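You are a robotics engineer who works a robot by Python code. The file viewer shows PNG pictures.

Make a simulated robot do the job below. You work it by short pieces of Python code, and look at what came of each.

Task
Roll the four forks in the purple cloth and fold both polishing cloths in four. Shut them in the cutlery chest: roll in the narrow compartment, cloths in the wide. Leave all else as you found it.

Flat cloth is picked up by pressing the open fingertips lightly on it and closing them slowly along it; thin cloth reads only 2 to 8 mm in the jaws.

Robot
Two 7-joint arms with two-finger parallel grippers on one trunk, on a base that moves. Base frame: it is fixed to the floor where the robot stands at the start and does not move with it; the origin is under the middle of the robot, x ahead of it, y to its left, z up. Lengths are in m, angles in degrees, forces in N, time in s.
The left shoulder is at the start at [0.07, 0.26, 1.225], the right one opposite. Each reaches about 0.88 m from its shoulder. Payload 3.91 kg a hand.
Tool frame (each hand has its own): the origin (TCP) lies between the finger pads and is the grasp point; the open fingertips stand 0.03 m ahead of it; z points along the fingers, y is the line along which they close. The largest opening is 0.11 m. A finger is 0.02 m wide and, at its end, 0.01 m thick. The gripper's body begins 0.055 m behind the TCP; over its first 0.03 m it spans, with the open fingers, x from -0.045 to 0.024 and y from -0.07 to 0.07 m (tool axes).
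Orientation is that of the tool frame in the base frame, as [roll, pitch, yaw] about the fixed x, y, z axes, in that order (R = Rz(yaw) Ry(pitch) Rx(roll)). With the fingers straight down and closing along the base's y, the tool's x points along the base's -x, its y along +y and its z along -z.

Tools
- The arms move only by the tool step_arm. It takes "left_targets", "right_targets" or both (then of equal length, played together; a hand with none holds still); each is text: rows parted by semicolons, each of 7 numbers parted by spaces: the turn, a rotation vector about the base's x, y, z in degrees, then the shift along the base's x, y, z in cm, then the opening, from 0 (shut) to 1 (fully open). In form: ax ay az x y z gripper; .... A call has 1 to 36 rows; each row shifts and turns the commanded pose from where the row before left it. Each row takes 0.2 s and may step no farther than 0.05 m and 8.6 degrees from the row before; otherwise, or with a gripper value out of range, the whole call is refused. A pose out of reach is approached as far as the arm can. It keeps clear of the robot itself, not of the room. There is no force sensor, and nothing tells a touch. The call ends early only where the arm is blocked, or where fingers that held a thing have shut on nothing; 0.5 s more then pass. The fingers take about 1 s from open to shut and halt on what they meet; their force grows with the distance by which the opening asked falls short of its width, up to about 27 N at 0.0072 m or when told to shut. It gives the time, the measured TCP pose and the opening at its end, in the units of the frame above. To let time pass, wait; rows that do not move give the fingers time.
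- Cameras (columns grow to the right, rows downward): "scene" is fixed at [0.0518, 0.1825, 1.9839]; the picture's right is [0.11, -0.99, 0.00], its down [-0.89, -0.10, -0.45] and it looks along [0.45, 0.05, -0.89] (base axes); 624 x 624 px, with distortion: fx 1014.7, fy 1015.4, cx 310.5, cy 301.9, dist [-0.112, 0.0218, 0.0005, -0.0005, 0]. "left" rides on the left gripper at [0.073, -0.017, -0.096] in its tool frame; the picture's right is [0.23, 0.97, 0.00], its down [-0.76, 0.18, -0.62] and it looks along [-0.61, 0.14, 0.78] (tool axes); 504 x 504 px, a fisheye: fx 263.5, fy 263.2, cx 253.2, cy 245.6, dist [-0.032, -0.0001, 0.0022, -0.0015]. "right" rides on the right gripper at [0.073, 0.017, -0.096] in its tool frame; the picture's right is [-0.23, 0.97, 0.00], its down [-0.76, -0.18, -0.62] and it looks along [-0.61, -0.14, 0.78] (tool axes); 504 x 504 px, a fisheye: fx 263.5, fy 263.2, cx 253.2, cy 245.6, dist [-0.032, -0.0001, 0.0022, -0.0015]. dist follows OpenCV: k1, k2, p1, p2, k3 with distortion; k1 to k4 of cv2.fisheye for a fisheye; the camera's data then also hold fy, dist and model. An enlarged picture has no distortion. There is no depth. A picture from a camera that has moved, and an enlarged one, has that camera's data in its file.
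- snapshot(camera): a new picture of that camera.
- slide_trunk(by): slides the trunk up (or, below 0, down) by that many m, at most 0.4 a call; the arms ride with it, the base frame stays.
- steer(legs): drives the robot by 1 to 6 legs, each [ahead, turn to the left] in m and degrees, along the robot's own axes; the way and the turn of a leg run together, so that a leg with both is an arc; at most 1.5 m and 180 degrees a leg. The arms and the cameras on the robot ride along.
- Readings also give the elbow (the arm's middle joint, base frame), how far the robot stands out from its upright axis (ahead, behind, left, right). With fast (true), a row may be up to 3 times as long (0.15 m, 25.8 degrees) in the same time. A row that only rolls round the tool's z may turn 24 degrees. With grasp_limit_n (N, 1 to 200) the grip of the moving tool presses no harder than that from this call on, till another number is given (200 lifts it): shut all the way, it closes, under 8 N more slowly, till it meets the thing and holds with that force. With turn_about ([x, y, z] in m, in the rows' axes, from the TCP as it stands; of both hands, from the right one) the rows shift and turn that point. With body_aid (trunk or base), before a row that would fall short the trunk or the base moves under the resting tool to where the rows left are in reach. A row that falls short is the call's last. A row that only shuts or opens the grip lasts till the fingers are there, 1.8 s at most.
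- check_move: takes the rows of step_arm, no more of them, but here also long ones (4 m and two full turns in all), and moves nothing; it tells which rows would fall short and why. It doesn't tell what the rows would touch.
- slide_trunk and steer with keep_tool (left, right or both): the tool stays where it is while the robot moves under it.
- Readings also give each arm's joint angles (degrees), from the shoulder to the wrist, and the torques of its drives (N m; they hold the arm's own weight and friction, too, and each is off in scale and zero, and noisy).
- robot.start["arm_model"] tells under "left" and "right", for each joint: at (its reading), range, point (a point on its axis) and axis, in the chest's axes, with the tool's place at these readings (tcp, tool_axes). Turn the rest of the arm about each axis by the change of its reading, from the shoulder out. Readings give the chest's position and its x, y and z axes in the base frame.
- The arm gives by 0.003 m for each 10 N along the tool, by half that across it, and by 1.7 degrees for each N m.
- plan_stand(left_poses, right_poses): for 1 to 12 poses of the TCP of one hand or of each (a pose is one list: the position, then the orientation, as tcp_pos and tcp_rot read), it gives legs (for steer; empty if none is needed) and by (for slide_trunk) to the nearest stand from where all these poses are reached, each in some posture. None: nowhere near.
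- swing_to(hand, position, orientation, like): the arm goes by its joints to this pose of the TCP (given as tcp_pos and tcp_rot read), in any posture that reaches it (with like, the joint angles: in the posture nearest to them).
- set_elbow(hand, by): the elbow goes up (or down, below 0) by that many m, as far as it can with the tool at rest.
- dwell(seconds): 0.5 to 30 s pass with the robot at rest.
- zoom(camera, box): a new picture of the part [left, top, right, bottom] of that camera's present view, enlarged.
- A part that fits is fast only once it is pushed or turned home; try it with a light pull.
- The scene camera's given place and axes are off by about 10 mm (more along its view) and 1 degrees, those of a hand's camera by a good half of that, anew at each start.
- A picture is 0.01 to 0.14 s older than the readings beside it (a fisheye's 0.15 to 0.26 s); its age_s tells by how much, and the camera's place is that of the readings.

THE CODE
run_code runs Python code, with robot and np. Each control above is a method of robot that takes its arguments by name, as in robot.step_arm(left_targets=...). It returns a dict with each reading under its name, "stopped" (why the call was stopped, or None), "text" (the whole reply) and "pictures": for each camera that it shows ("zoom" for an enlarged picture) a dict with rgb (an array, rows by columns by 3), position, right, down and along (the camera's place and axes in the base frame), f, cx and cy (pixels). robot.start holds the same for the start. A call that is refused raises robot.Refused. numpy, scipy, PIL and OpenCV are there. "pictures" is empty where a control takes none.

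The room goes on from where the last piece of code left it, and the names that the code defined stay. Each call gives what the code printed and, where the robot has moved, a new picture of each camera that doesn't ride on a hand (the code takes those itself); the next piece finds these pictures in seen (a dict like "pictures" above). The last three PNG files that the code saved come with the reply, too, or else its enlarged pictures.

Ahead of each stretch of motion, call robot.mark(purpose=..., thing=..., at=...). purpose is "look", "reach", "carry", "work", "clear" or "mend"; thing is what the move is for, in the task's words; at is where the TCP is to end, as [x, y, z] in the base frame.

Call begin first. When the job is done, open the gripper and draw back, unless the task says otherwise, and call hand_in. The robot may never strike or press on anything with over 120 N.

Request:
begin()

```text
The code runs in /workdir/runs/start0.
clock: 0.0
left_tcp_pos: [0.5094, 0.3759, 1.1695]
left_tcp_rot: [-180.0, 0.0, -179.9]
left_width: 0.11
left_joint angles: [-39.2, 141.7, 44.4, 98.7, -75.3, 35.7, 139.4]
left_joint torques: [18.97, 7.44, 6.21, -4.2, -0.24, -0.14, 0.22]
left_elbow: [0.283, 0.478, 1.452]
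right_tcp_pos: [0.3147, -0.0384, 1.0894]
right_tcp_rot: [-180.0, 0.1, 180.0]
right_width: 0.11
right_joint angles: [116.7, 4.2, -86.8, 133.8, -74.4, 22.3, -136.5]
right_joint torques: [14.65, 2.12, 5.56, -2.82, -0.38, -0.15, -0.12]
right_elbow: [0.408, -0.257, 1.397]
trunk travel left (down, up): [-0.735, 0.205]
robot x, y, heading: [0.0, -0.0016, 0.3]
stands out: [0.56, 0.28, 0.56, 0.33]
chest position: [0.0002, 0.0001, 1.2253]
chest axes: [[1.0, 0.0, -0.0001], [0.0, 1.0, -0.0001], [0.0001, 0.0001, 1.0]]
at 0 s; pictures: scene
```

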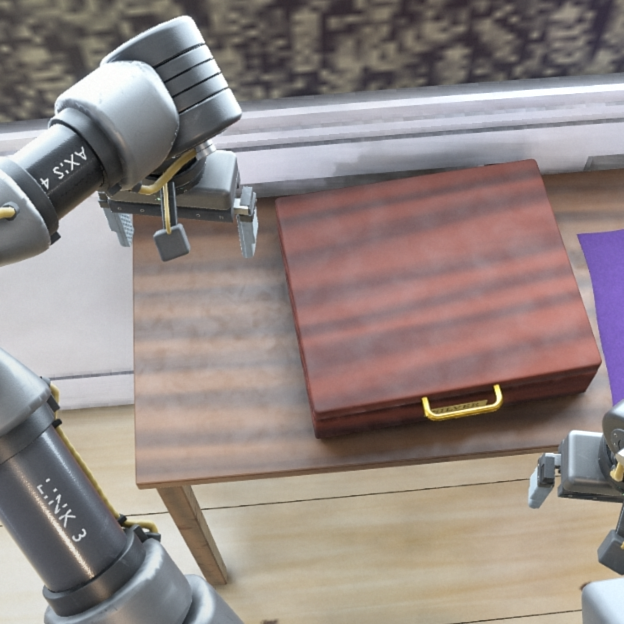

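```python
from PIL import Image
import cv2, json
print(robot.start.keys())
print(robot.start['text'] if 'text' in robot.start else '')
print(robot.start['arm_model'])
def save(p,name,s=1):
    im=Image.fromarray(np.asarray(p['rgb']).astype(np.uint8))
    if s!=1: im=im.resize((int(im.width*s),int(im.height*s)),Image.LANCZOS)
    im.save(name)
L0=robot.snapshot(camera='left')['pictures']['left']
R0=robot.snapshot(camera='right')['pictures']['right']
S0=robot.start['pictures']['scene']
for p in (L0,R0,S0): print({k:v for k,v in p.items() if k!='rgb'})
save(L0,'L0.png',2);save(R0,'R0.png',2);save(S0,'S0.png',1.6)
```

```text
dict_keys(['stopped', 'text', 'clock', 'left_tcp_pos', 'left_tcp_rot', 'left_width', 'left_joint angles', 'left_joint torques', 'left_elbow', 'right_tcp_pos', 'right_tcp_rot', 'right_width', 'right_joint angles', 'right_joint torques', 'right_elbow', 'trunk travel left (down, up)', 'robot x, y, heading', 'stands out', 'chest position', 'chest axes', 'pictures', 'arm_model'])
clock: 0.0
left_tcp_pos: [0.5094, 0.3759, 1.1695]
left_tcp_rot: [-180.0, 0.0, -179.9]
left_width: 0.11
left_joint angles: [-39.2, 141.7, 44.4, 98.7, -75.3, 35.7, 139.4]
left_joint torques: [18.97, 7.44, 6.21, -4.2, -0.24, -0.14, 0.22]
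left_elbow: [0.283, 0.478, 1.452]
right_tcp_pos: [0.3147, -0.0384, 1.0894]
right_tcp_rot: [-180.0, 0.1, 180.0]
right_width: 0.11
right_joint angles: [116.7, 4.2, -86.8, 133.8, -74.4, 22.3, -136.5]
right_joint torques: [14.65, 2.12, 5.56, -2.82, -0.38, -0.15, -0.12]
right_elbow: [0.408, -0.257, 1.397]
trunk travel left (down, up): [-0.735, 0.205]
robot x, y, heading: [0.0, -0.0016, 0.3]
stands out: [0.56, 0.28, 0.56, 0.33]
chest position: [0.0002, 0.0001, 1.2253]
chest axes: [[1.0, 0.0, -0.0001], [0.0, 1.0, -0.0001], [0.0001, 0.0001, 1.0]]
{'left': {'at': [-39.15, 141.71, 44.41, 98.7, -75.28, 35.73, 139.37], 'range': [[-66.0, 170.0], [-23.0, 147.0], [-147.0, 147.0], [2.0, 144.0], [-84.0, 84.0], [-115.0, 115.0], [-172.0, 172.0]], 'point': [[0.0698, 0.1876, 0.0001], [0.0698, 0.26, 0.0001], [0.1261, 0.3303, 0.0692], [0.283, 0.4774, 0.2269], [0.4745, 0.3461, 0.1974], [0.5089, 0.3756, 0.1344], [0.509, 0.3756, 0.0794]], 'axis': [[0.0, -1.0, -0.0001], [0.7756, 0.0001, -0.6313], [-0.4954, -0.6196, -0.6088], [0.2633, 0.5608, -0.785], [-0.6149, -0.5295, -0.5844], [-0.6521, 0.7581, -0.0007], [-0.0009, 0.0002, 1.0]], 'slides': [False, False, False, False, False, False, False], 'tcp': [0.5091, 0.3756, -0.0556], 'tool_axes': [[-1.0, -0.0013, -0.0009], [-0.0013, 1.0, -0.0002], [0.0009, -0.0002, -1.0]]}, 'right': {'at': [116.68, 4.22, -86.78, 133.82, -74.36, 22.32, -136.51], 'range': [[-66.0, 170.0], [-23.0, 147.0], [-147.0, 147.0], [2.0, 144.0], [-84.0, 84.0], [-115.0, 115.0], [-172.0, 172.0]], 'point': [[0.0698, -0.1879, 0.0001], [0.0698, -0.2603, 0.0001], [0.171, -0.2686, 0.0509], [0.4083, -0.2573, 0.1721], [0.2926, -0.059, 0.1259], [0.3141, -0.0387, 0.0542], [0.3142, -0.0387, -0.0008]], 'axis': [[0.0, -1.0, -0.0001], [0.4491, 0.0001, -0.8935], [0.8911, -0.0736, 0.4478], [-0.4521, -0.0562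, 0.8902], [0.6709, 0.6363, 0.3808], [-0.6879, 0.7258, -0.0008], [0.0014, 0.0002, -1.0]], 'slides': [False, False, False, False, False, False, False], 'tcp': [0.3144, -0.0387, -0.1358], 'tool_axes': [[-1.0, 0.0004, -0.0014], [0.0004, 1.0, 0.0002], [0.0014, 0.0002, -1.0]]}}
{'position': array([0.4375, 0.3591, 1.2647]), 'right': array([-0.2291,  0.9734, -0.0013]), 'down': array([0.7598, 0.1797, 0.6249]), 'along': array([ 0.6085,  0.1422, -0.7807]), 'f': 263.5, 'cx': 253.2, 'cy': 245.6, 'fy': 263.2, 'dist': array([-0.032 , -0.0001,  0.0022, -0.0015]), 'model': 'fisheye', 'age_s': 0.221}
{'position': array([ 0.2422, -0.0218,  1.1848]), 'right': array([2.270e-01, 9.739e-01, 2.000e-04]), 'down': array([ 0.7599, -0.1772,  0.6254]), 'along': array([ 0.6092, -0.1418, -0.7802]), 'f': 263.5, 'cx': 253.2, 'cy': 245.6, 'fy': 263.2, 'dist': array([-0.032 , -0.0001,  0.0022, -0.0015]), 'model': 'fisheye', 'age_s': 0.191}
{'position': array([0.0518, 0.1825, 1.9839]), 'right': array([ 0.1119, -0.9937,  0.    ]), 'down': array([-0.8873, -0.0999, -0.4502]), 'along': array([ 0.4473,  0.0504, -0.8929]), 'f': 1014.7, 'cx': 310.5, 'cy': 301.9, 'fy': 1015.4, 'dist': array([-0.112 ,  0.0218,  0.0005, -0.0005,  0.    ]), 'model': 'radial', 'age_s': 0.094}
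at 0 s; pictures: L0.png, R0.png, S0.png
```

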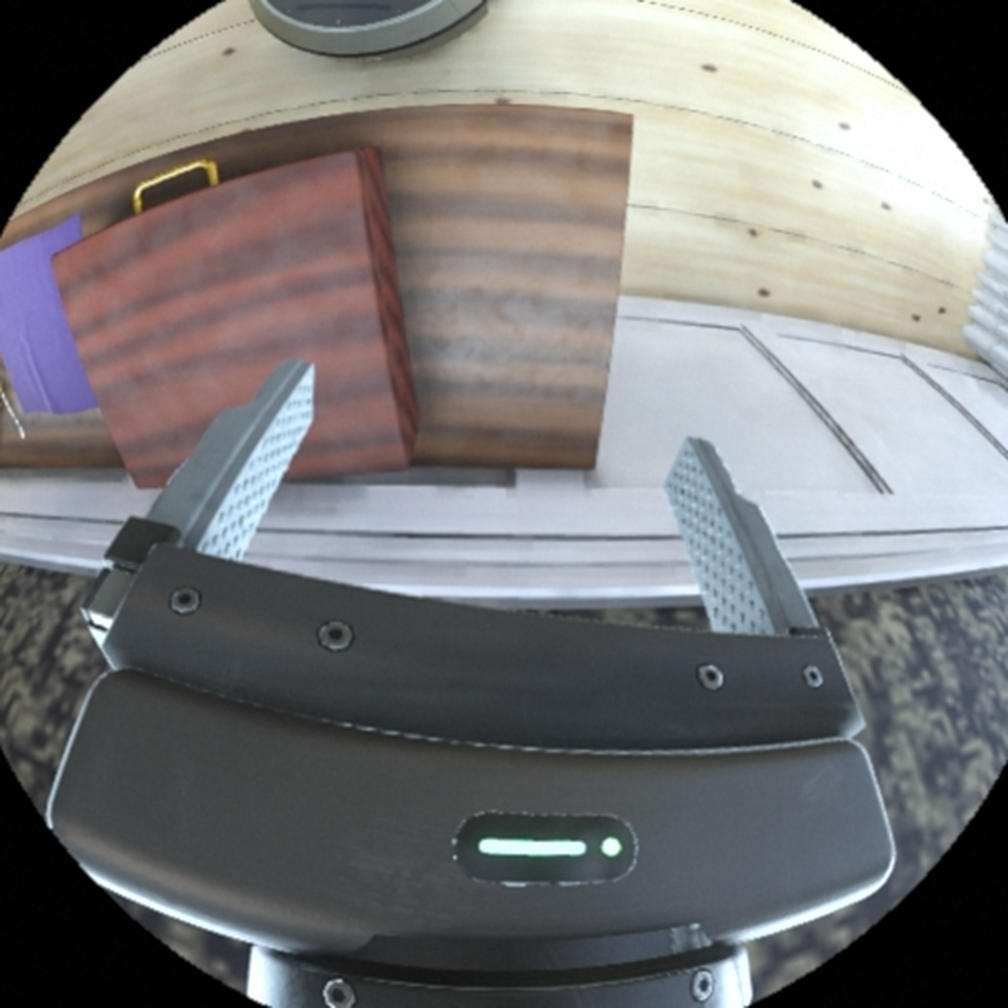

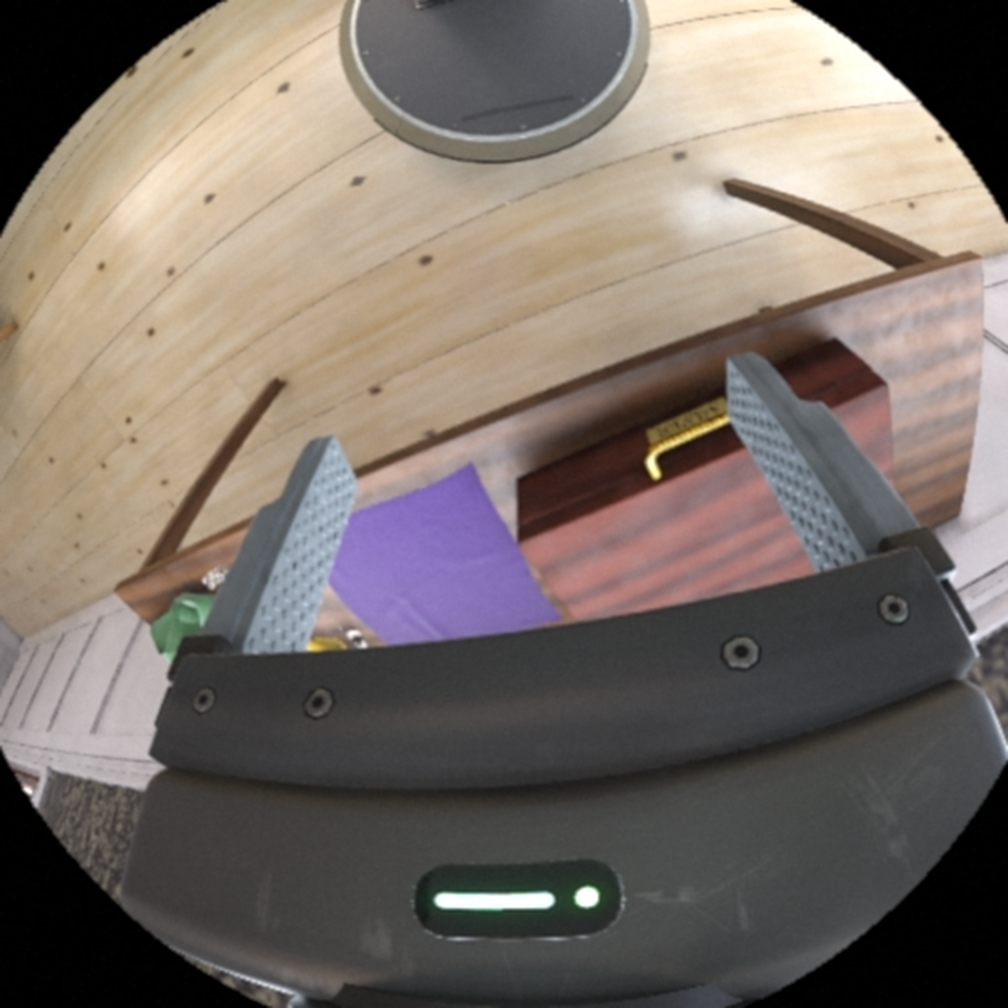

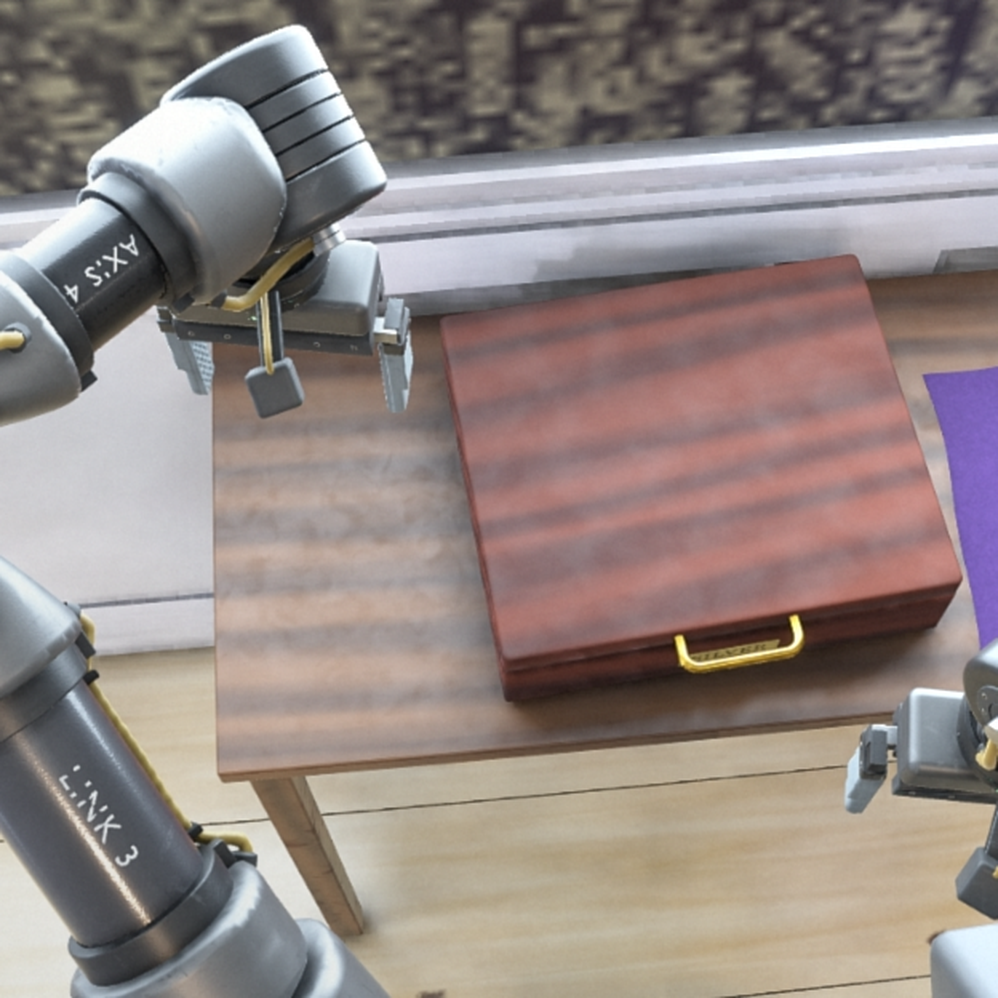

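```python
from scipy.spatial.transform import Rotation as Rot
def camR(p): return np.stack([p['right'],p['down'],p['along']],1).astype(float)
def Kof(p): return np.array([[p['f'],0,p['cx']],[0,p.get('fy',p['f']),p['cy']],[0,0,1.]])
def ray(p,uv):
    uv=np.array(uv,float).reshape(-1,1,2); K=Kof(p)
    m=p.get('model',None)
    if m=='fisheye':
        x=(uv[:,0,0]-p['cx'])/p['f']; y=(uv[:,0,1]-p['cy'])/p.get('fy',p['f'])
        td=np.hypot(x,y); th=td.copy(); k=p['dist']
        for _ in range(20):
            th=td/(1+k[0]*th**2+k[1]*th**4+k[2]*th**6+k[3]*th**8)
        s=np.sin(th)/np.maximum(td,1e-9)
        d=np.stack([x*s,y*s,np.cos(th)],1)
    else:
        n=cv2.undistortPoints(uv,K,np.array(p['dist']) if m=='radial' else None).reshape(-1,2)
        d=np.c_[n,np.ones(len(n))]
    d=d@camR(p).T
    d/=np.linalg.norm(d,axis=1,keepdims=True)
    return d[0] if len(d)==1 else d
def proj(p,X):
    X=np.array(X,float).reshape(-1,3)
    c=(X-p['position'])@np.linalg.inv(camR(p)).T
    m=p.get('model',None)
    if m=='fisheye':
        r=np.hypot(c[:,0],c[:,1]); th=np.arctan2(r,c[:,2]); k=p['dist']
        td=th*(1+k[0]*th**2+k[1]*th**4+k[2]*th**6+k[3]*th**8)
        td=np.where(th>1.5,9,td)
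        x=c[:,0]/np.maximum(r,1e-9)*td; y=c[:,1]/np.maximum(r,1e-9)*td
    else:
        x=c[:,0]/c[:,2]; y=c[:,1]/c[:,2]
        if m=='radial':
            k=p['dist']; r2=x*x+y*y; f=1+k[0]*r2+k[1]*r2**2+k[4]*r2**3
            x,y=x*f+2*k[2]*x*y+k[3]*(r2+2*x*x), y*f+k[2]*(r2+2*y*y)+2*k[3]*x*y
        x=np.where(c[:,2]>0,x,99)
    return np.c_[x*p['f']+p['cx'],y*p.get('fy',p['f'])+p['cy']]
def onz(p,uv,z):
    d=np.atleast_2d(ray(p,uv)); t=(z-p['position'][2])/d[:,2]
    X=p['position']+d*t[:,None]
    return X[0] if len(X)==1 else X
def tri(*obs):
    A=np.zeros((3,3));b=np.zeros(3)
    for p,uv in obs:
        d=ray(p,uv);M=np.eye(3)-np.outer(d,d);A+=M;b+=M@p['position']
    X=np.linalg.solve(A,b)
    res=[np.linalg.norm(np.cross(X-p['position'],ray(p,uv))) for p,uv in obs]
    return X.round(4),np.round(res,4)
from PIL import ImageDraw
def ortho(p,z,xr,yr,name=None,ppm=2000,grid=0.05,pts=None):
    # up = +x, left = +y
    H=int((xr[1]-xr[0])*ppm);W=int((yr[1]-yr[0])*ppm)
    xs=xr[1]-np.arange(H)/ppm; ys=yr[1]-np.arange(W)/ppm
    Y,X=np.meshgrid(ys,xs)
    uv=proj(p,np.c_[X.ravel(),Y.ravel(),np.full(X.size,z)]).astype(np.float32)
    im=cv2.remap(np.asarray(p['rgb']).astype(np.uint8),uv[:,0].reshape(H,W),uv[:,1].reshape(H,W),cv2.INTER_CUBIC)
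    if name:
        I=Image.fromarray(im);D=ImageDraw.Draw(I,'RGBA')
        if grid:
            for x in np.arange(np.ceil(xr[0]/grid)*grid,xr[1],grid):
                r=(xr[1]-x)*ppm;D.line([(0,r),(W,r)],fill=(0,255,255,70));D.text((2,r-11),'%.2f'%x,fill=(255,255,0,255))
            for y in np.arange(np.ceil(yr[0]/grid)*grid,yr[1],grid):
                c=(yr[1]-y)*ppm;D.line([(c,0),(c,H)],fill=(0,255,255,70));D.text((c+2,2),'%.2f'%y,fill=(255,255,0,255))
        if pts is not None:
            for q in pts:
                r=(xr[1]-q[0])*ppm;c=(yr[1]-q[1])*ppm;D.ellipse([c-3,r-3,c+3,r+3],outline=(255,0,0,255))
        I.save(name)
    return im
print('table corner',tri((S0,(136,484)),(L0,(316.5,57)),(R0,(490,128.5))))
print('chest top FL',tri((S0,(314.5,412)),(L0,(178,75)),(R0,(444,191))))
print('chest top FR',tri((S0,(600,362)),(L0,(26,128)),(R0,(259,271))))
print('chest bot FL',tri((S0,(316,437)),(L0,(190,74)),(R0,(418,169.5))))
print('chest top BL',tri((S0,(276,199)),(L0,(205,234))))
print('chest top BR',tri((S0,(535,159)),(L0,(68,244))))
print('cloth near L',tri((L0,(40,107)),(R0,(236,231.5))))
print('cloth far L',tri((S0,(577,234)),(L0,(50,203))))
z=robot.zoom(camera='right',box=[50,230,230,410])
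save(z['pictures']['zoom'],'z1.png')
z2=robot.zoom(camera='left',box=[0,90,130,240])
save(z2['pictures']['zoom'],'z2.png')
z3=robot.zoom(camera='scene',box=[400,350,530,450])
save(z3['pictures']['zoom'],'z3.png')
print({k:v for k,v in z['pictures']['zoom'].items() if k!='rgb'},z['pictures']['zoom']['rgb'].shape)
```

```text
table corner (array([0.3757, 0.4468, 0.785 ]), array([0.0139, 0.0114, 0.0113]))
chest top FL (array([0.4599, 0.2418, 0.867 ]), array([0.019 , 0.0098, 0.0129]))
chest top FR (array([ 0.571 , -0.1006,  0.8465]), array([0.0166, 0.0045, 0.0141]))
chest bot FL (array([0.4606, 0.2399, 0.7791]), array([0.019 , 0.0101, 0.0128]))
chest top BL (array([0.8553, 0.3259, 0.713 ]), array([0.0032, 0.0032]))
chest top BR (array([ 0.8898, -0.0377,  0.8223]), array([0.0001, 0.0001]))
cloth near L (array([ 0.536 , -0.1268,  0.7602]), array([0.0047, 0.0047]))
cloth far L (array([ 0.7936, -0.1031,  0.7889]), array([0.0017, 0.0017]))
{'position': array([ 0.2422, -0.0218,  1.1848]), 'right': array([2.270e-01, 9.739e-01, 2.000e-04]), 'down': array([ 0.7599, -0.1772,  0.6254]), 'along': array([ 0.6092, -0.1418, -0.7802]), 'f': 421.8, 'cx': 541.1, 'cy': 48.9, 'age_s': 0.191} (504, 504, 3)
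at 0 s; pictures: z1.png, z2.png, z3.png
```

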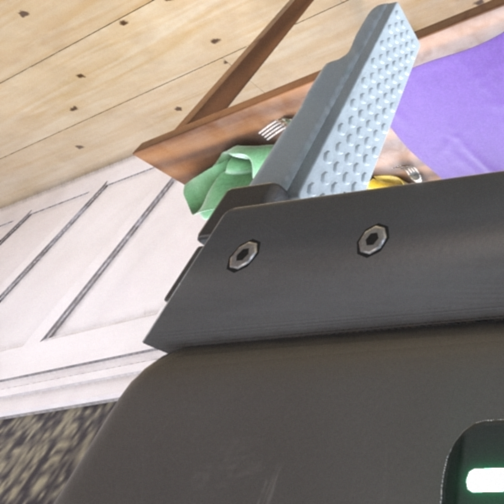

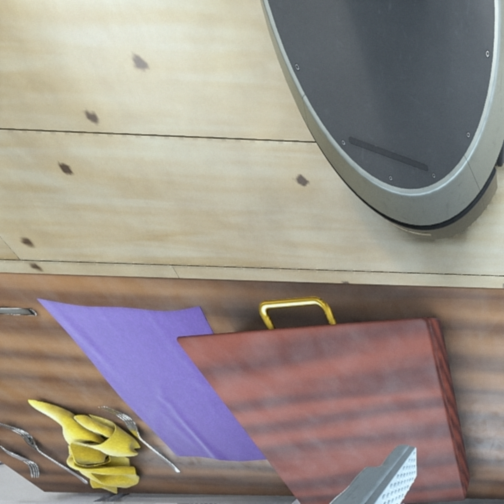

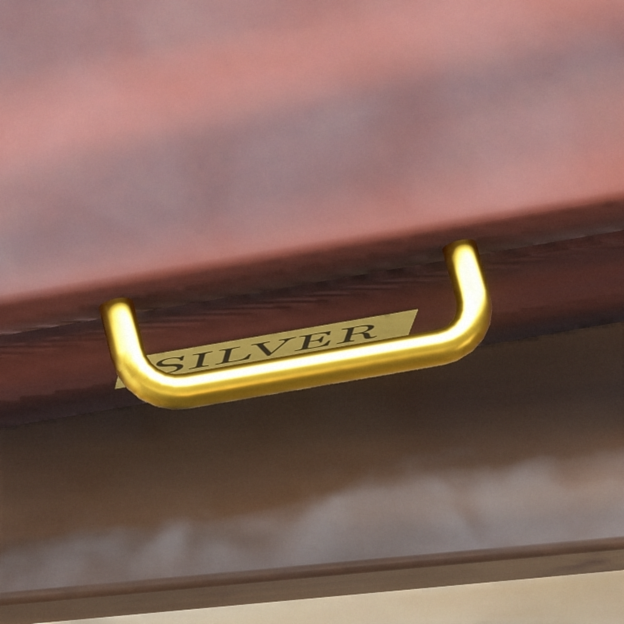

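```python
zl=robot.zoom(camera='left',box=[0,120,60,230])['pictures']['zoom']
print({k:v for k,v in zl.items() if k!='rgb'})
save(zl,'z1.png',2)
ortho(z2['pictures']['zoom'],0.77,(0.3,1.1),(-1.0,0.3),'o1.png',ppm=1000,grid=0.1)
ortho(R0,0.77,(0.2,1.2),(-1.2,0.6),'o2.png',ppm=700,grid=0.1)
```

```text
{'position': array([0.4375, 0.3591, 1.2647]), 'right': array([-0.2291,  0.9734, -0.0013]), 'down': array([0.7598, 0.1797, 0.6249]), 'along': array([ 0.6085,  0.1422, -0.7807]), 'f': 554.2, 'cx': 1017.2, 'cy': 525.2, 'age_s': 0.221}
at 0 s; pictures: z1.png, o1.png, o2.png
```

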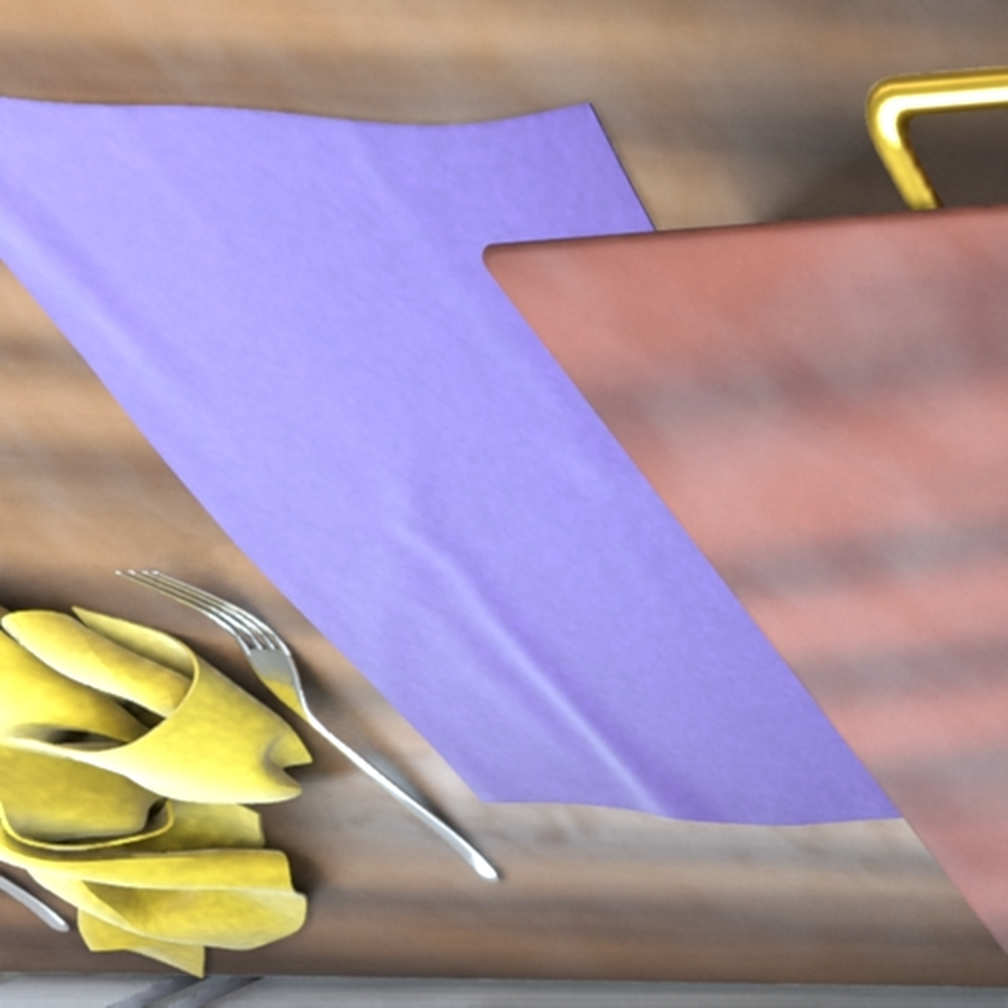

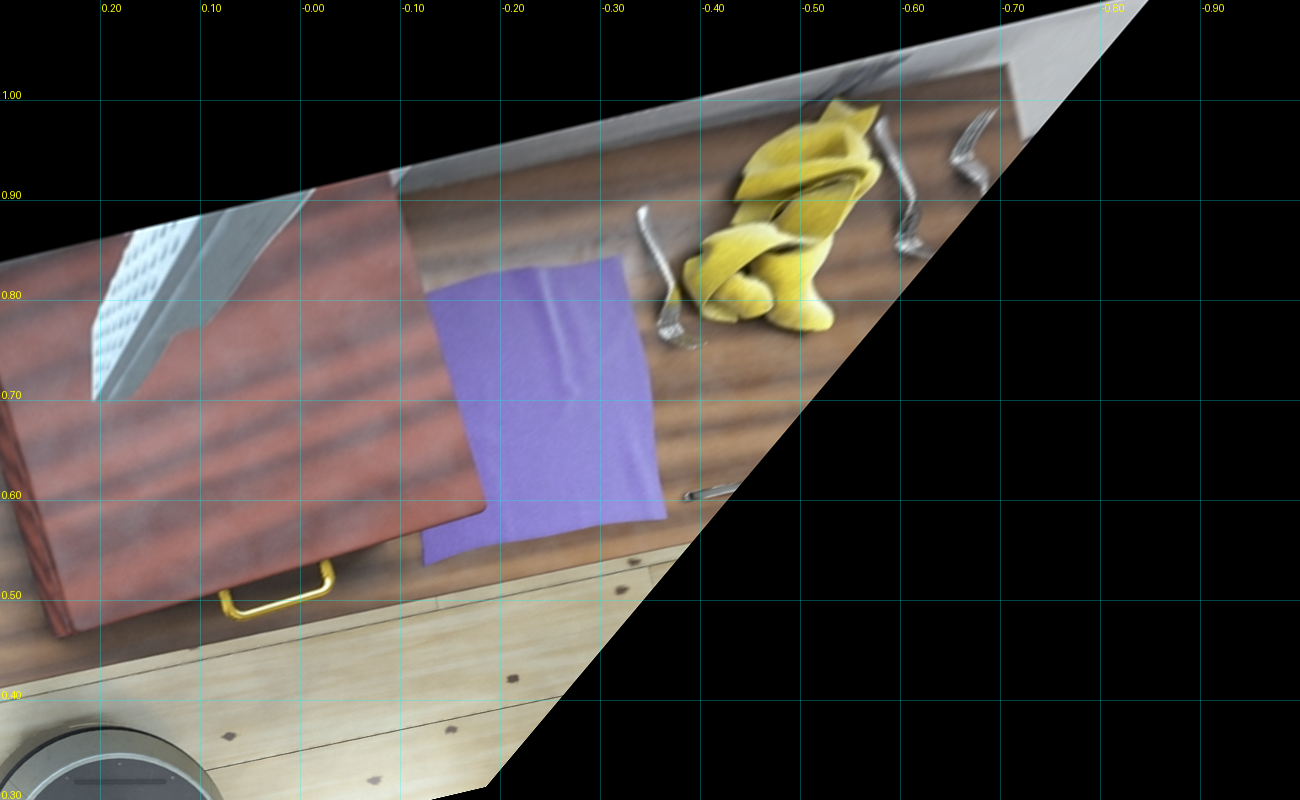

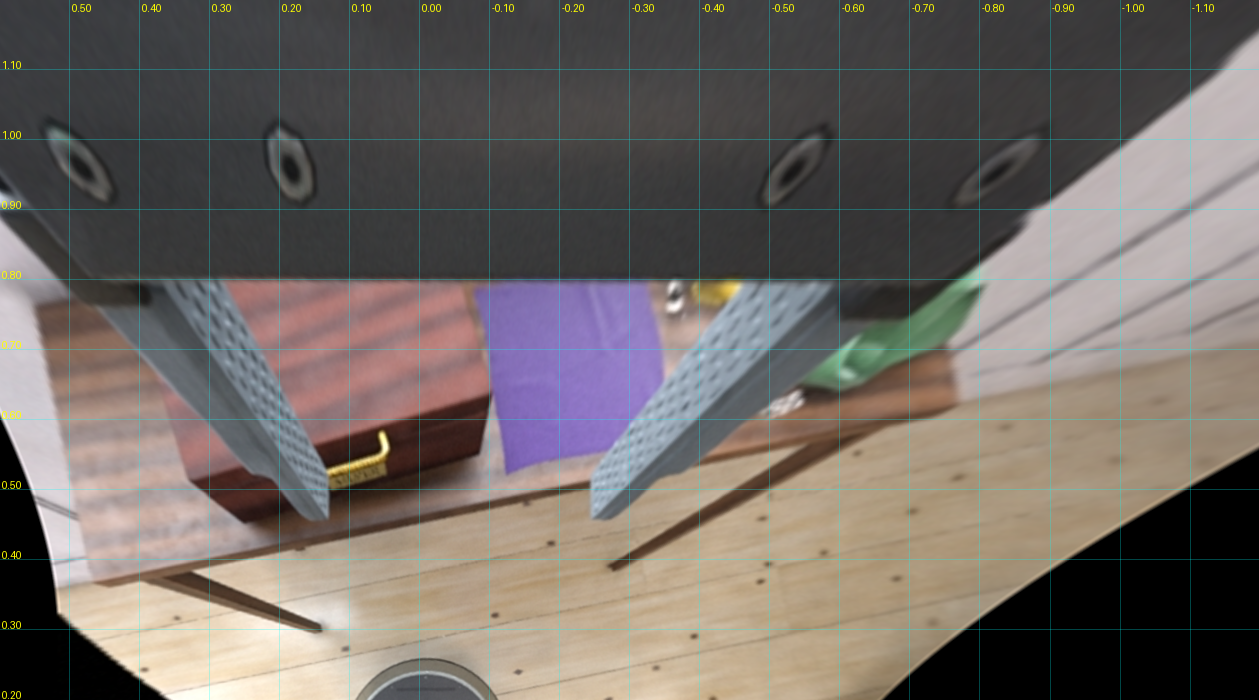

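```python
TH=np.radians(11.5)
RT=np.array([[np.cos(TH),-np.sin(TH),0],[np.sin(TH),np.cos(TH),0],[0,0,1]])
def T2B(p): return np.array(p,float)@RT.T
def B2T(p): return np.array(p,float)@RT
g=T2B([0.13,-0.42,0]); print(g)
ang=np.degrees(np.arctan2(g[1],g[0])); d=np.hypot(g[0],g[1]); print(ang,d)
robot.mark(purpose='reach',thing='forks and cloths',at=[float(x) for x in T2B([0.445,-0.458,1.089])])
r=robot.steer(legs=[[0,ang-0.3],[d,0],[0,11.5-ang]])
print(r['text'])
ST=r
L1=robot.snapshot(camera='left')['pictures']['left']
R1=robot.snapshot(camera='right')['pictures']['right']
S1=robot.snapshot(camera='scene')['pictures']['scene']
print({k:v for k,v in S1.items() if k!='rgb'})
save(L1,'L0.png',2);save(R1,'R0.png',2)
```

```text
[ 0.21112474 -0.38565054  0.        ]
-61.30145877993414 0.43965895873961214
clock: 8.7
left_tcp_pos: [0.6424, 0.067, 1.1699]
left_tcp_rot: [180.0, 0.0, -169.8]
left_width: 0.11
left_joint angles: [-39.0, 141.7, 44.3, 98.8, -75.2, 35.8, 139.4]
left_joint torques: [18.6, 7.85, 6.55, -4.34, -0.28, -0.13, 0.17]
left_elbow: [0.401, 0.128, 1.453]
right_tcp_pos: [0.5242, -0.3751, 1.0892]
right_tcp_rot: [-180.0, 0.1, -169.9]
right_width: 0.11
right_joint angles: [116.6, 4.2, -86.8, 133.8, -74.4, 22.3, -136.6]
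right_joint torques: [14.17, 2.49, 5.6, -2.77, -0.35, -0.12, -0.1]
right_elbow: [0.655, -0.573, 1.397]
trunk travel left (down, up): [-0.735, 0.205]
robot x, y, heading: [0.2088, -0.3928, 10.0]
stands out: [0.56, 0.28, 0.56, 0.33]
chest position: [0.2075, -0.3926, 1.2253]
chest axes: [[0.9844, 0.1762, -0.0003], [-0.1762, 0.9844, 0.0004], [0.0003, -0.0003, 1.0]]
{'position': array([0.0518, 0.1825, 1.9839]), 'right': array([ 0.1119, -0.9937,  0.    ]), 'down': array([-0.8873, -0.0999, -0.4502]), 'along': array([ 0.4473,  0.0504, -0.8929]), 'f': 1014.7, 'cx': 310.5, 'cy': 301.9, 'fy': 1015.4, 'dist': array([-0.112 ,  0.0218,  0.0005, -0.0005,  0.    ]), 'model': 'radial', 'age_s': 0.065}
at 9 s; pictures: scene, L0.png, R0.png
```

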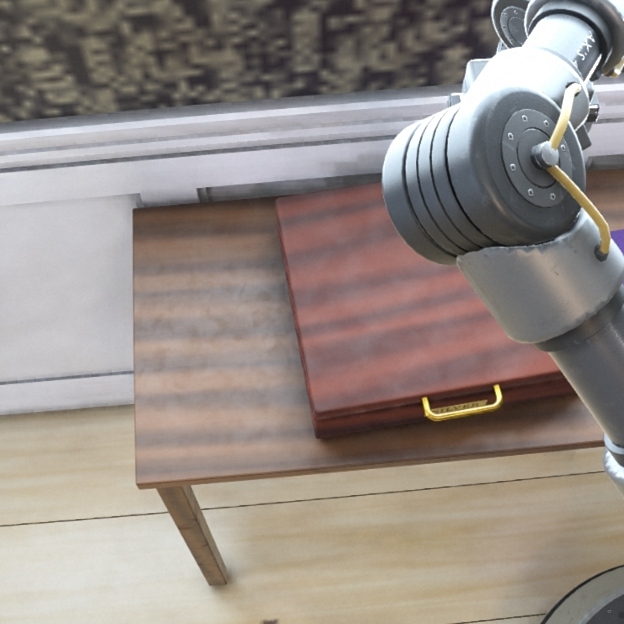

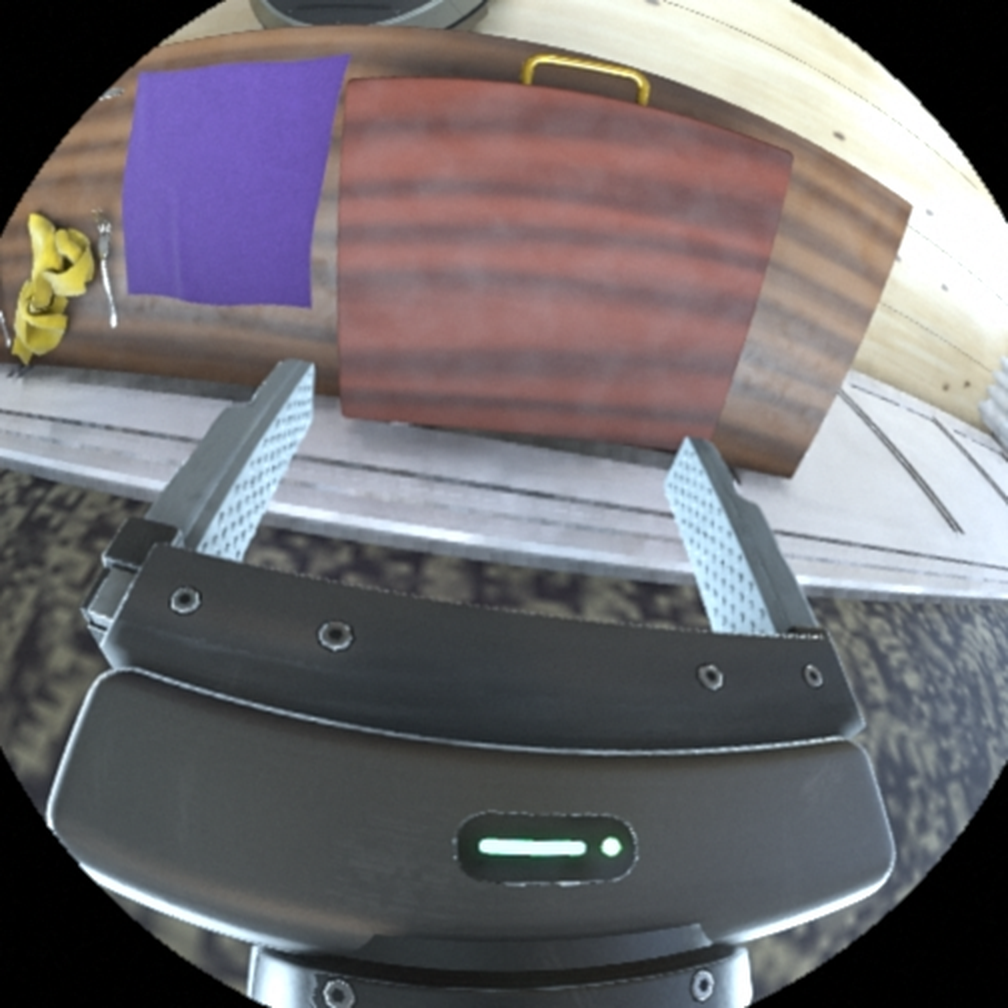

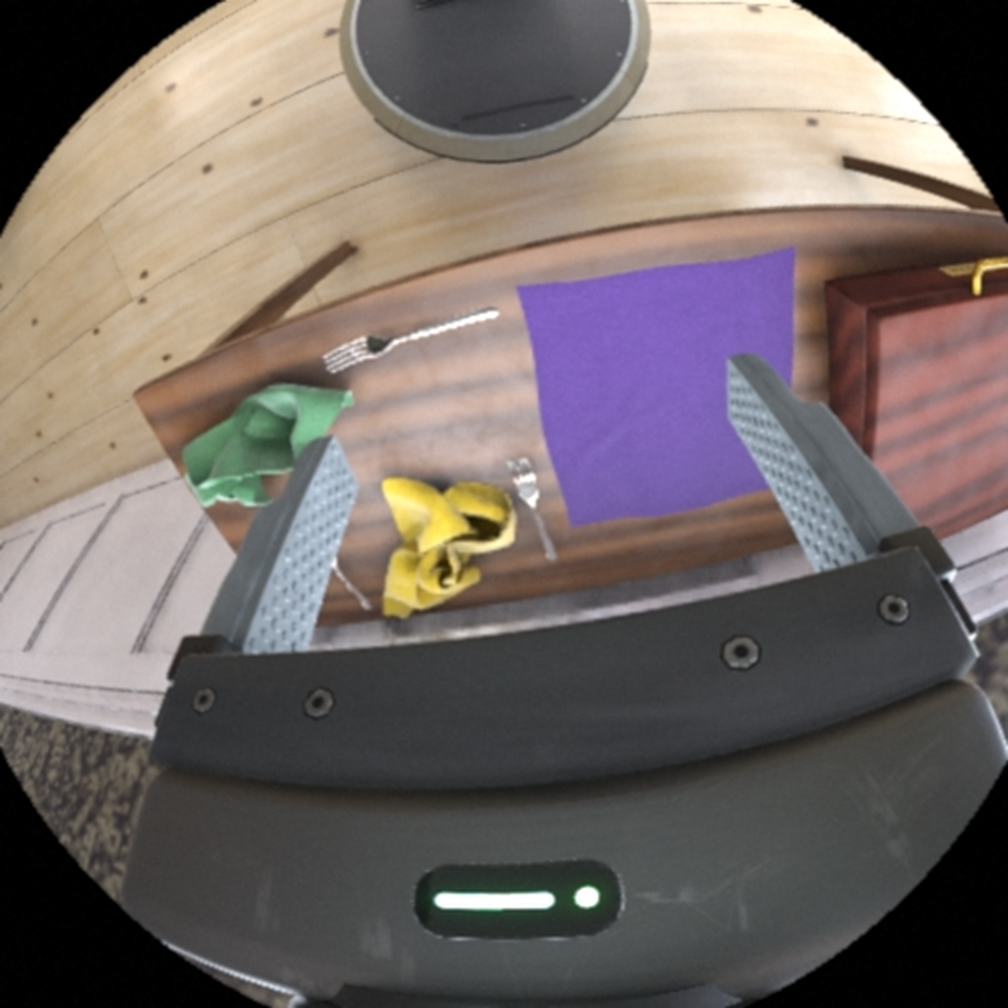

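```python
def Z(cam,box,name=None,s=2):
    p=robot.zoom(camera=cam,box=[int(b) for b in box])['pictures']['zoom']
    p['cam']=cam
    if name: save(p,name,s)
    return p
for p,c in ((L0,'left'),(L1,'left'),(R0,'right'),(R1,'right'),(S0,'scene'),(S1,'scene')): p['cam']=c
Za=Z('right',[60,130,300,330],'z1.png')
Zb=Z('right',[240,90,480,300],'z2.png')
Zc=Z('left',[30,10,230,210],'z3.png')
```

```text
at 9 s; pictures: z1.png, z2.png, z3.png
```

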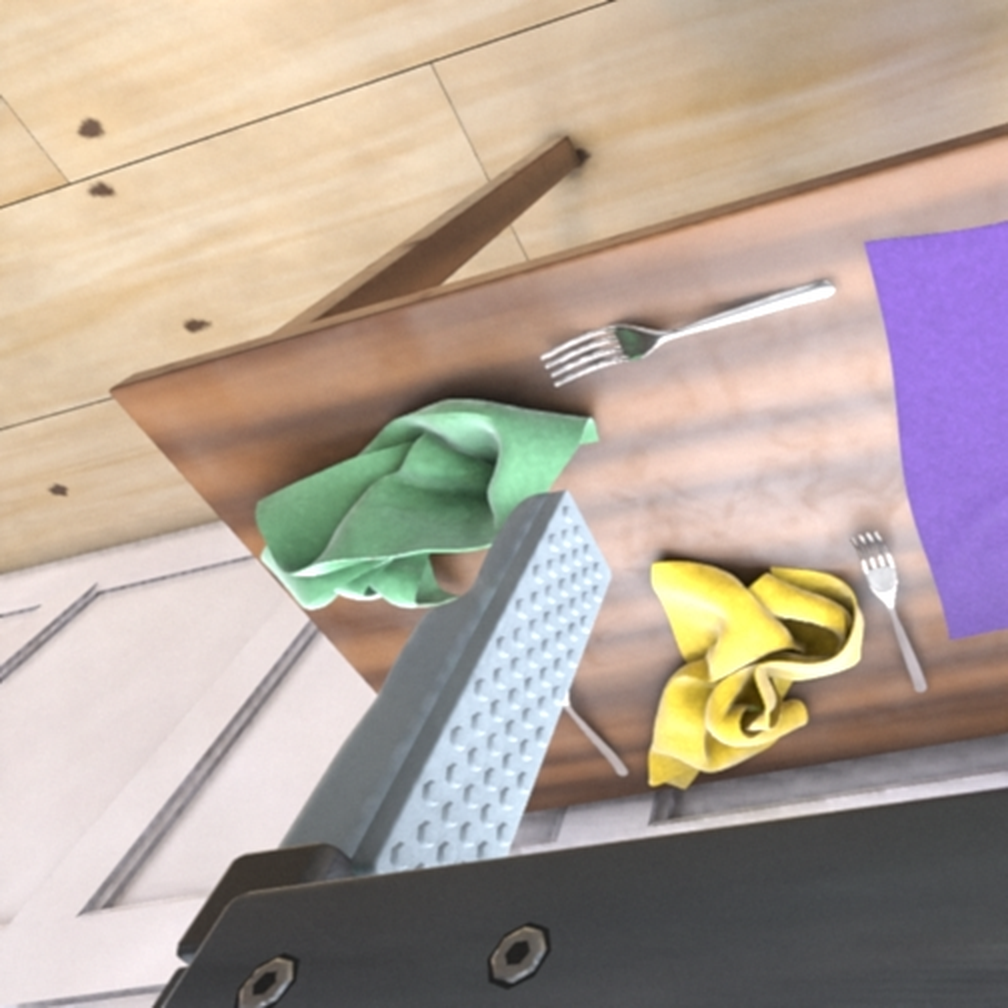

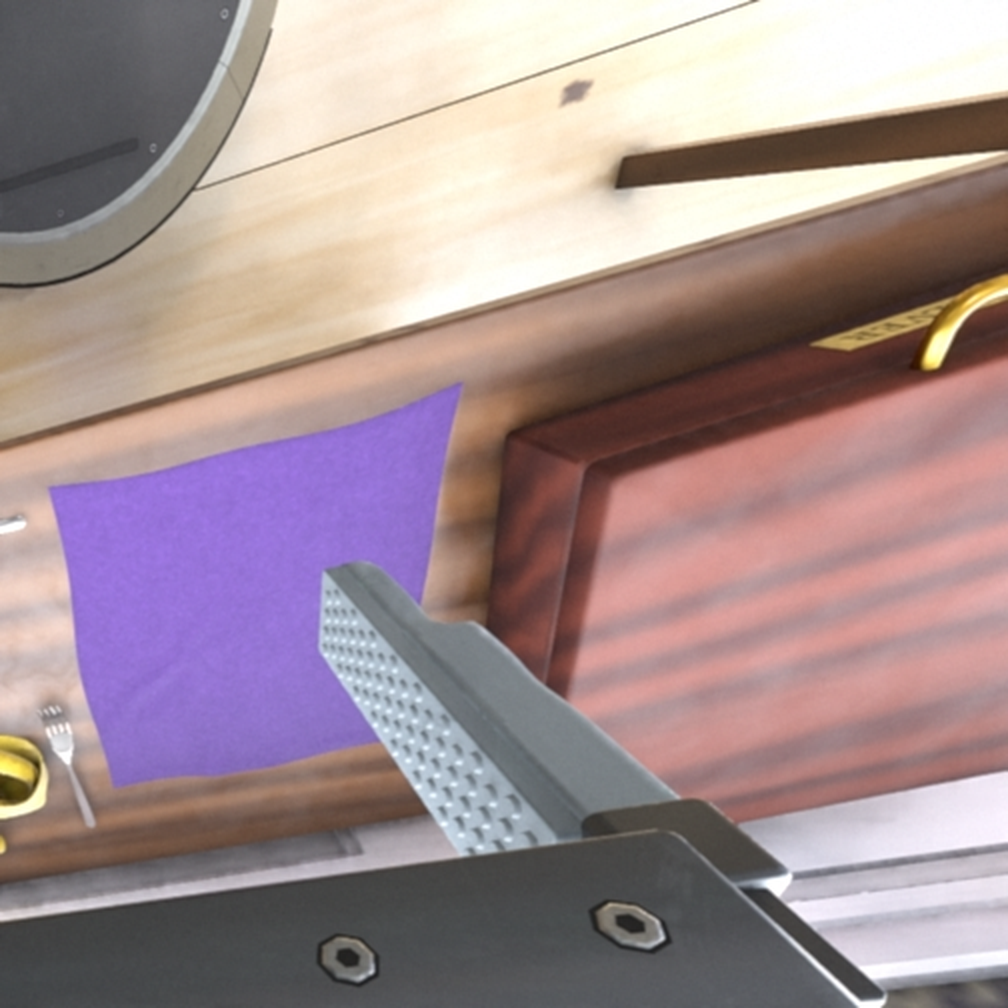

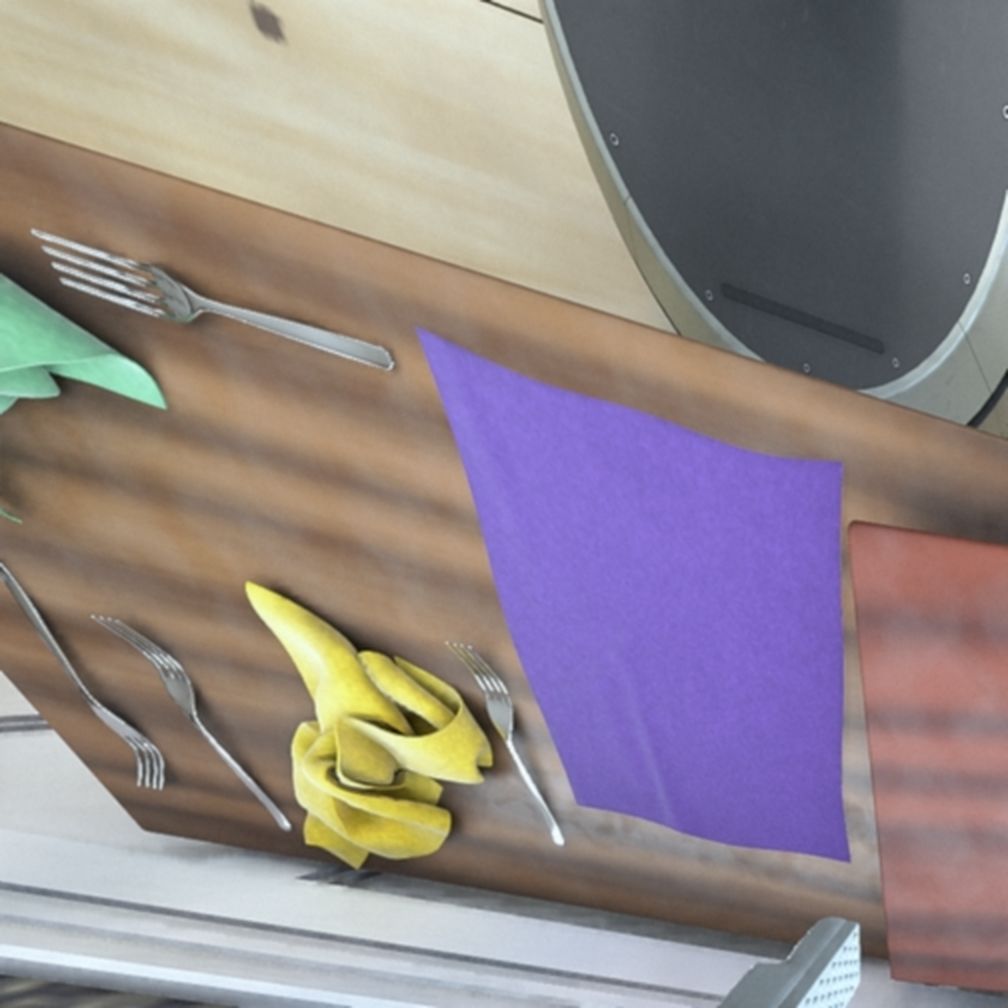

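```python
from scipy.optimize import least_squares
zL0=z2['pictures']['zoom'];zL0['cam']='left';zl['cam']='left'
def h(u,v,s=2): return ((u+0.5)/s-0.5,(v+0.5)/s-0.5)
OBS=[]
def add(p,s,**k):
    for n,uv in k.items(): OBS.append((p,n,h(*uv,s)))
add(Za,2,pNR=(865,242),pFR=(950,639),tNR=(110,392),f1=(923,691),f3=(835,289),f2=(625,775),g1=(598,441))
add(Zb,2,pNR=(50,487),pFR=(115,787),pNL=(463,381),f1=(92,826),cFR=(614,473))
add(Zc,2,pNR=(415,326),pFR=(578,804),pNL=(843,462),pFL=(850,862),f3=(394,361),f1=(561,844),f2=(290,829),tFR=(144,829),g1=(166,409),cFR=(851,523),cBR=(892,977))
add(zL0,1,pNR=(37,299),pNL=(201,306),pFR=(178,456),f1=(180,472),f3=(37,312),cFR=(178,338),cFL=(427,319))
add(zl,2,pNL=(591,102),pFR=(481,801),f1=(497,879),cFR=(484,250))
add(S0,1,tNL=(136,483),tFL=(133,209),pFL=(577,234),cFL=(314.5,412),cFR=(600,362),cBL=(276,199),cBR=(535,159))
add(L0,2,tNL=(633,114),tFL=(596,468),cFL=(356,150))
add(L1,2,tNL=(911,208),tFL=(795,477),cFL=(793,153))
add(R0,2,tNL=(981,260),tNR=(114,591),pNL=(472,463))
CAL={'left':np.zeros(6),'right':np.zeros(6),'scene':np.zeros(6)}
def corr(p,c=None):
    if c is None: c=CAL[p['cam']]
    R=camR(p); U,_,Vt=np.linalg.svd(R); R=U@Vt
    R2=R@Rot.from_rotvec(c[3:]).as_matrix()
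    q=dict(p); q['position']=p['position']+R@c[:3]; q['right'],q['down'],q['along']=R2.T
    return q
FLAT={'pNR':0.001,'pFR':0.001,'pNL':0.001,'pFL':0.001,'tNR':0,'tFR':0,'tNL':0,'tFL':0}
KNOWN={}
def BA(verbose=True):
    names=sorted({o[1] for o in OBS if o[1] not in KNOWN}); X0=[]
    for n in names:
        ob=[(corr(p),uv) for p,m,uv in OBS if m==n]
        X0.append(tri(*ob)[0] if len(ob)>1 else onz(ob[0][0],ob[0][1],0.77))
    cams=['left','right','scene']
    x0=np.r_[np.concatenate([CAL[c] for c in cams]),0.77,0.85,np.ravel(X0)]
    def res(x,show=False):
        r=[];P=dict(zip(names,x[20:].reshape(-1,3)));P.update(KNOWN)
        for p,n,uv in OBS:
            q=corr(p,x[6*cams.index(p['cam']):][:6])
            d=P[n]-q['position'];D=np.linalg.norm(d)
            e=(d/D-ray(q,uv))*D
            r+=list(e/(0.0006+0.002*D))
            if show and np.linalg.norm(e)>0.0025: print(p['cam'],n,np.round(e*1000,1))
        for n in names:
            if n in FLAT: r.append((P[n][2]-x[18]-FLAT[n])/0.0007)
            if n in('cFR','cFL','cBL','cBR'): r.append((P[n][2]-x[19])/0.001)
        for i,c in enumerate(cams):
            s=(0.004,0.007) if c!='scene' else (0.012,0.015)
            r+=list(x[6*i:6*i+3]/s[0])+list(x[6*i+3:6*i+6]/s[1])
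        if 'ZT_MEAS' in globals(): r.append((x[18]-ZT_MEAS)/0.0005)
        return np.array(r)
    s=least_squares(res,x0,loss='soft_l1');x=s.x
    for i,c in enumerate(cams): CAL[c]=x[6*i:6*i+6].copy()
    P=dict(zip(names,x[20:].reshape(-1,3)))
    if verbose:
        res(x,True)
        for c in cams: print(c,np.round(CAL[c][:3]*1000,1),np.round(np.degrees(CAL[c][3:]),2))
        cov=np.linalg.pinv(s.jac.T@s.jac);print('zt',x[18],np.sqrt(cov[18,18]),'zc',x[19])
    return P,x[18],x[19]
P,ZT,ZC=BA()
for n in P: print(n,P[n].round(4),B2T(P[n]).round(4))
```

```text
left tNL [-3.9  0.1  1.6]
left [ 1.3  1.4 -1.3] [ 0.13 -0.04  0.55]
right [-2.2  0.5  6. ] [ 0.06 -0.49 -0.02]
scene [-6.6  5.4 -9.3] [-0.2  -0.84  0.36]
zt 0.7580068804825362 0.004061834661800806 zc 0.8490683374118586
cBL [0.7535 0.3332 0.8491] [0.8048 0.1763 0.8491]
cBR [ 0.8544 -0.0089  0.8491] [ 0.8355 -0.179   0.8491]
cFL [0.4606 0.2496 0.8489] [0.5011 0.1528 0.8489]
cFR [ 0.5603 -0.0924  0.8492] [ 0.5307 -0.2022  0.8492]
f1 [ 0.8914 -0.3479  0.7612] [ 0.8042 -0.5186  0.7612]
f2 [ 0.9752 -0.5854  0.7623] [ 0.8389 -0.7681  0.7623]
f3 [ 0.5981 -0.3919  0.7601] [ 0.5079 -0.5033  0.7601]
g1 [ 0.6781 -0.534   0.7601] [ 0.558  -0.6585  0.7601]
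pFL [ 0.7985 -0.0851  0.759 ] [ 0.7655 -0.2425  0.759 ]
pFR [ 0.8438 -0.3282  0.7591] [ 0.7615 -0.4899  0.7591]
pNL [ 0.5304 -0.1301  0.7589] [ 0.4938 -0.2332  0.7589]
pNR [ 0.5768 -0.3756  0.7591] [ 0.4904 -0.483   0.7591]
tFL [0.7722 0.549  0.7581] [0.8661 0.384  0.7581]
tFR [ 1.0321 -0.7189  0.758 ] [ 0.868  -0.9103  0.758 ]
tNL [0.3778 0.4665 0.7579] [0.4632 0.3818 0.7579]
tNR [ 0.6339 -0.799   0.758 ] [ 0.4619 -0.9093  0.758 ]
at 9 s; pictures: none, as the robot has not moved
```

```python
def TC(p):
    # corrected camera in table frame
    q=corr(p); q['position']=B2T(q['position'])
    for k in('right','down','along'): q[k]=B2T(q[k])
    return q
def O(p,z,ur,vr,name,ppm=2000,grid=0.05,pts=None): return ortho(TC(p),z,ur,vr,name,ppm,grid,pts)
O(Za,0.762,(0.44,0.9),(-0.95,-0.42),'o1.png')
O(Zc,0.762,(0.44,0.9),(-0.95,-0.2),'o2.png',ppm=1600)
AM=robot.start['arm_model']
def FK(hand,q,full=False):
    m=AM[hand];R=np.eye(3);t=np.zeros(3);pts=[];axs=[]
    for i in range(7):
        a=np.array(m['axis'][i]);a=a/np.linalg.norm(a);p=np.array(m['point'][i])
        pts.append(R@p+t);axs.append(R@a)
        Ri=Rot.from_rotvec(a*np.radians(q[i]-m['at'][i])).as_matrix()
        t=R@(p-Ri@p)+t;R=R@Ri
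    pos=R@np.array(m['tcp'])+t;Rt=R@np.array(m['tool_axes']).T
    if full: return pos,Rt,np.array(pts),np.array(axs)
    return pos,Rt
def chestT(st): return np.array(st['chest position']),np.array(st['chest axes']).T
for hd in('left','right'):
    cp,cR=chestT(ST);p,R=FK(hd,ST[hd+'_joint angles']);print(cp+cR@p,ST[hd+'_tcp_pos'],Rot.from_matrix(cR@R).as_euler('xyz',degrees=True))
    p,R,pts,axs=FK(hd,[0]*7,True);print(p.round(3));print(R.round(2));print(pts.round(3));print(axs.round(2))
```

```text
[0.6420124  0.06681124 1.17015077] [0.6424, 0.067, 1.1699] [-1.79988089e+02  5.09505389e-02 -1.69799460e+02]
[ 0.07   0.26  -0.878]
[[-1. -0. -0.]
 [-0.  1. -0.]
 [ 0. -0. -1.]]
[[ 0.07   0.188  0.   ]
 [ 0.07   0.26   0.   ]
 [ 0.07   0.26  -0.113]
 [ 0.101  0.26  -0.378]
 [ 0.07   0.26  -0.61 ]
 [ 0.07   0.26  -0.688]
 [ 0.07   0.26  -0.743]]
[[ 0. -1. -0.]
 [ 1.  0.  0.]
 [-0. -0.  1.]
 [ 0. -1. -0.]
 [ 1.  0.  0.]
 [ 0. -1.  0.]
 [ 0.  0.  1.]]
[ 0.52378238 -0.37528752  1.08897526] [0.5242, -0.3751, 1.0892] [ 1.79998028e+02  2.20607438e-02 -1.69808932e+02]
[ 0.07  -0.26  -0.878]
[[-1.  0. -0.]
 [ 0.  1.  0.]
 [ 0.  0. -1.]]
[[ 0.07  -0.188  0.   ]
 [ 0.07  -0.26   0.   ]
 [ 0.07  -0.26  -0.113]
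 [ 0.101 -0.26  -0.378]
 [ 0.07  -0.26  -0.61 ]
 [ 0.07  -0.26  -0.688]
 [ 0.07  -0.26  -0.743]]
[[ 0. -1. -0.]
 [-1.  0. -0.]
 [ 0.  0. -1.]
 [-0. -1. -0.]
 [-1.  0. -0.]
 [-0. -1. -0.]
 [-0.  0. -1.]]
at 9 s; pictures: o1.png, o2.png
```

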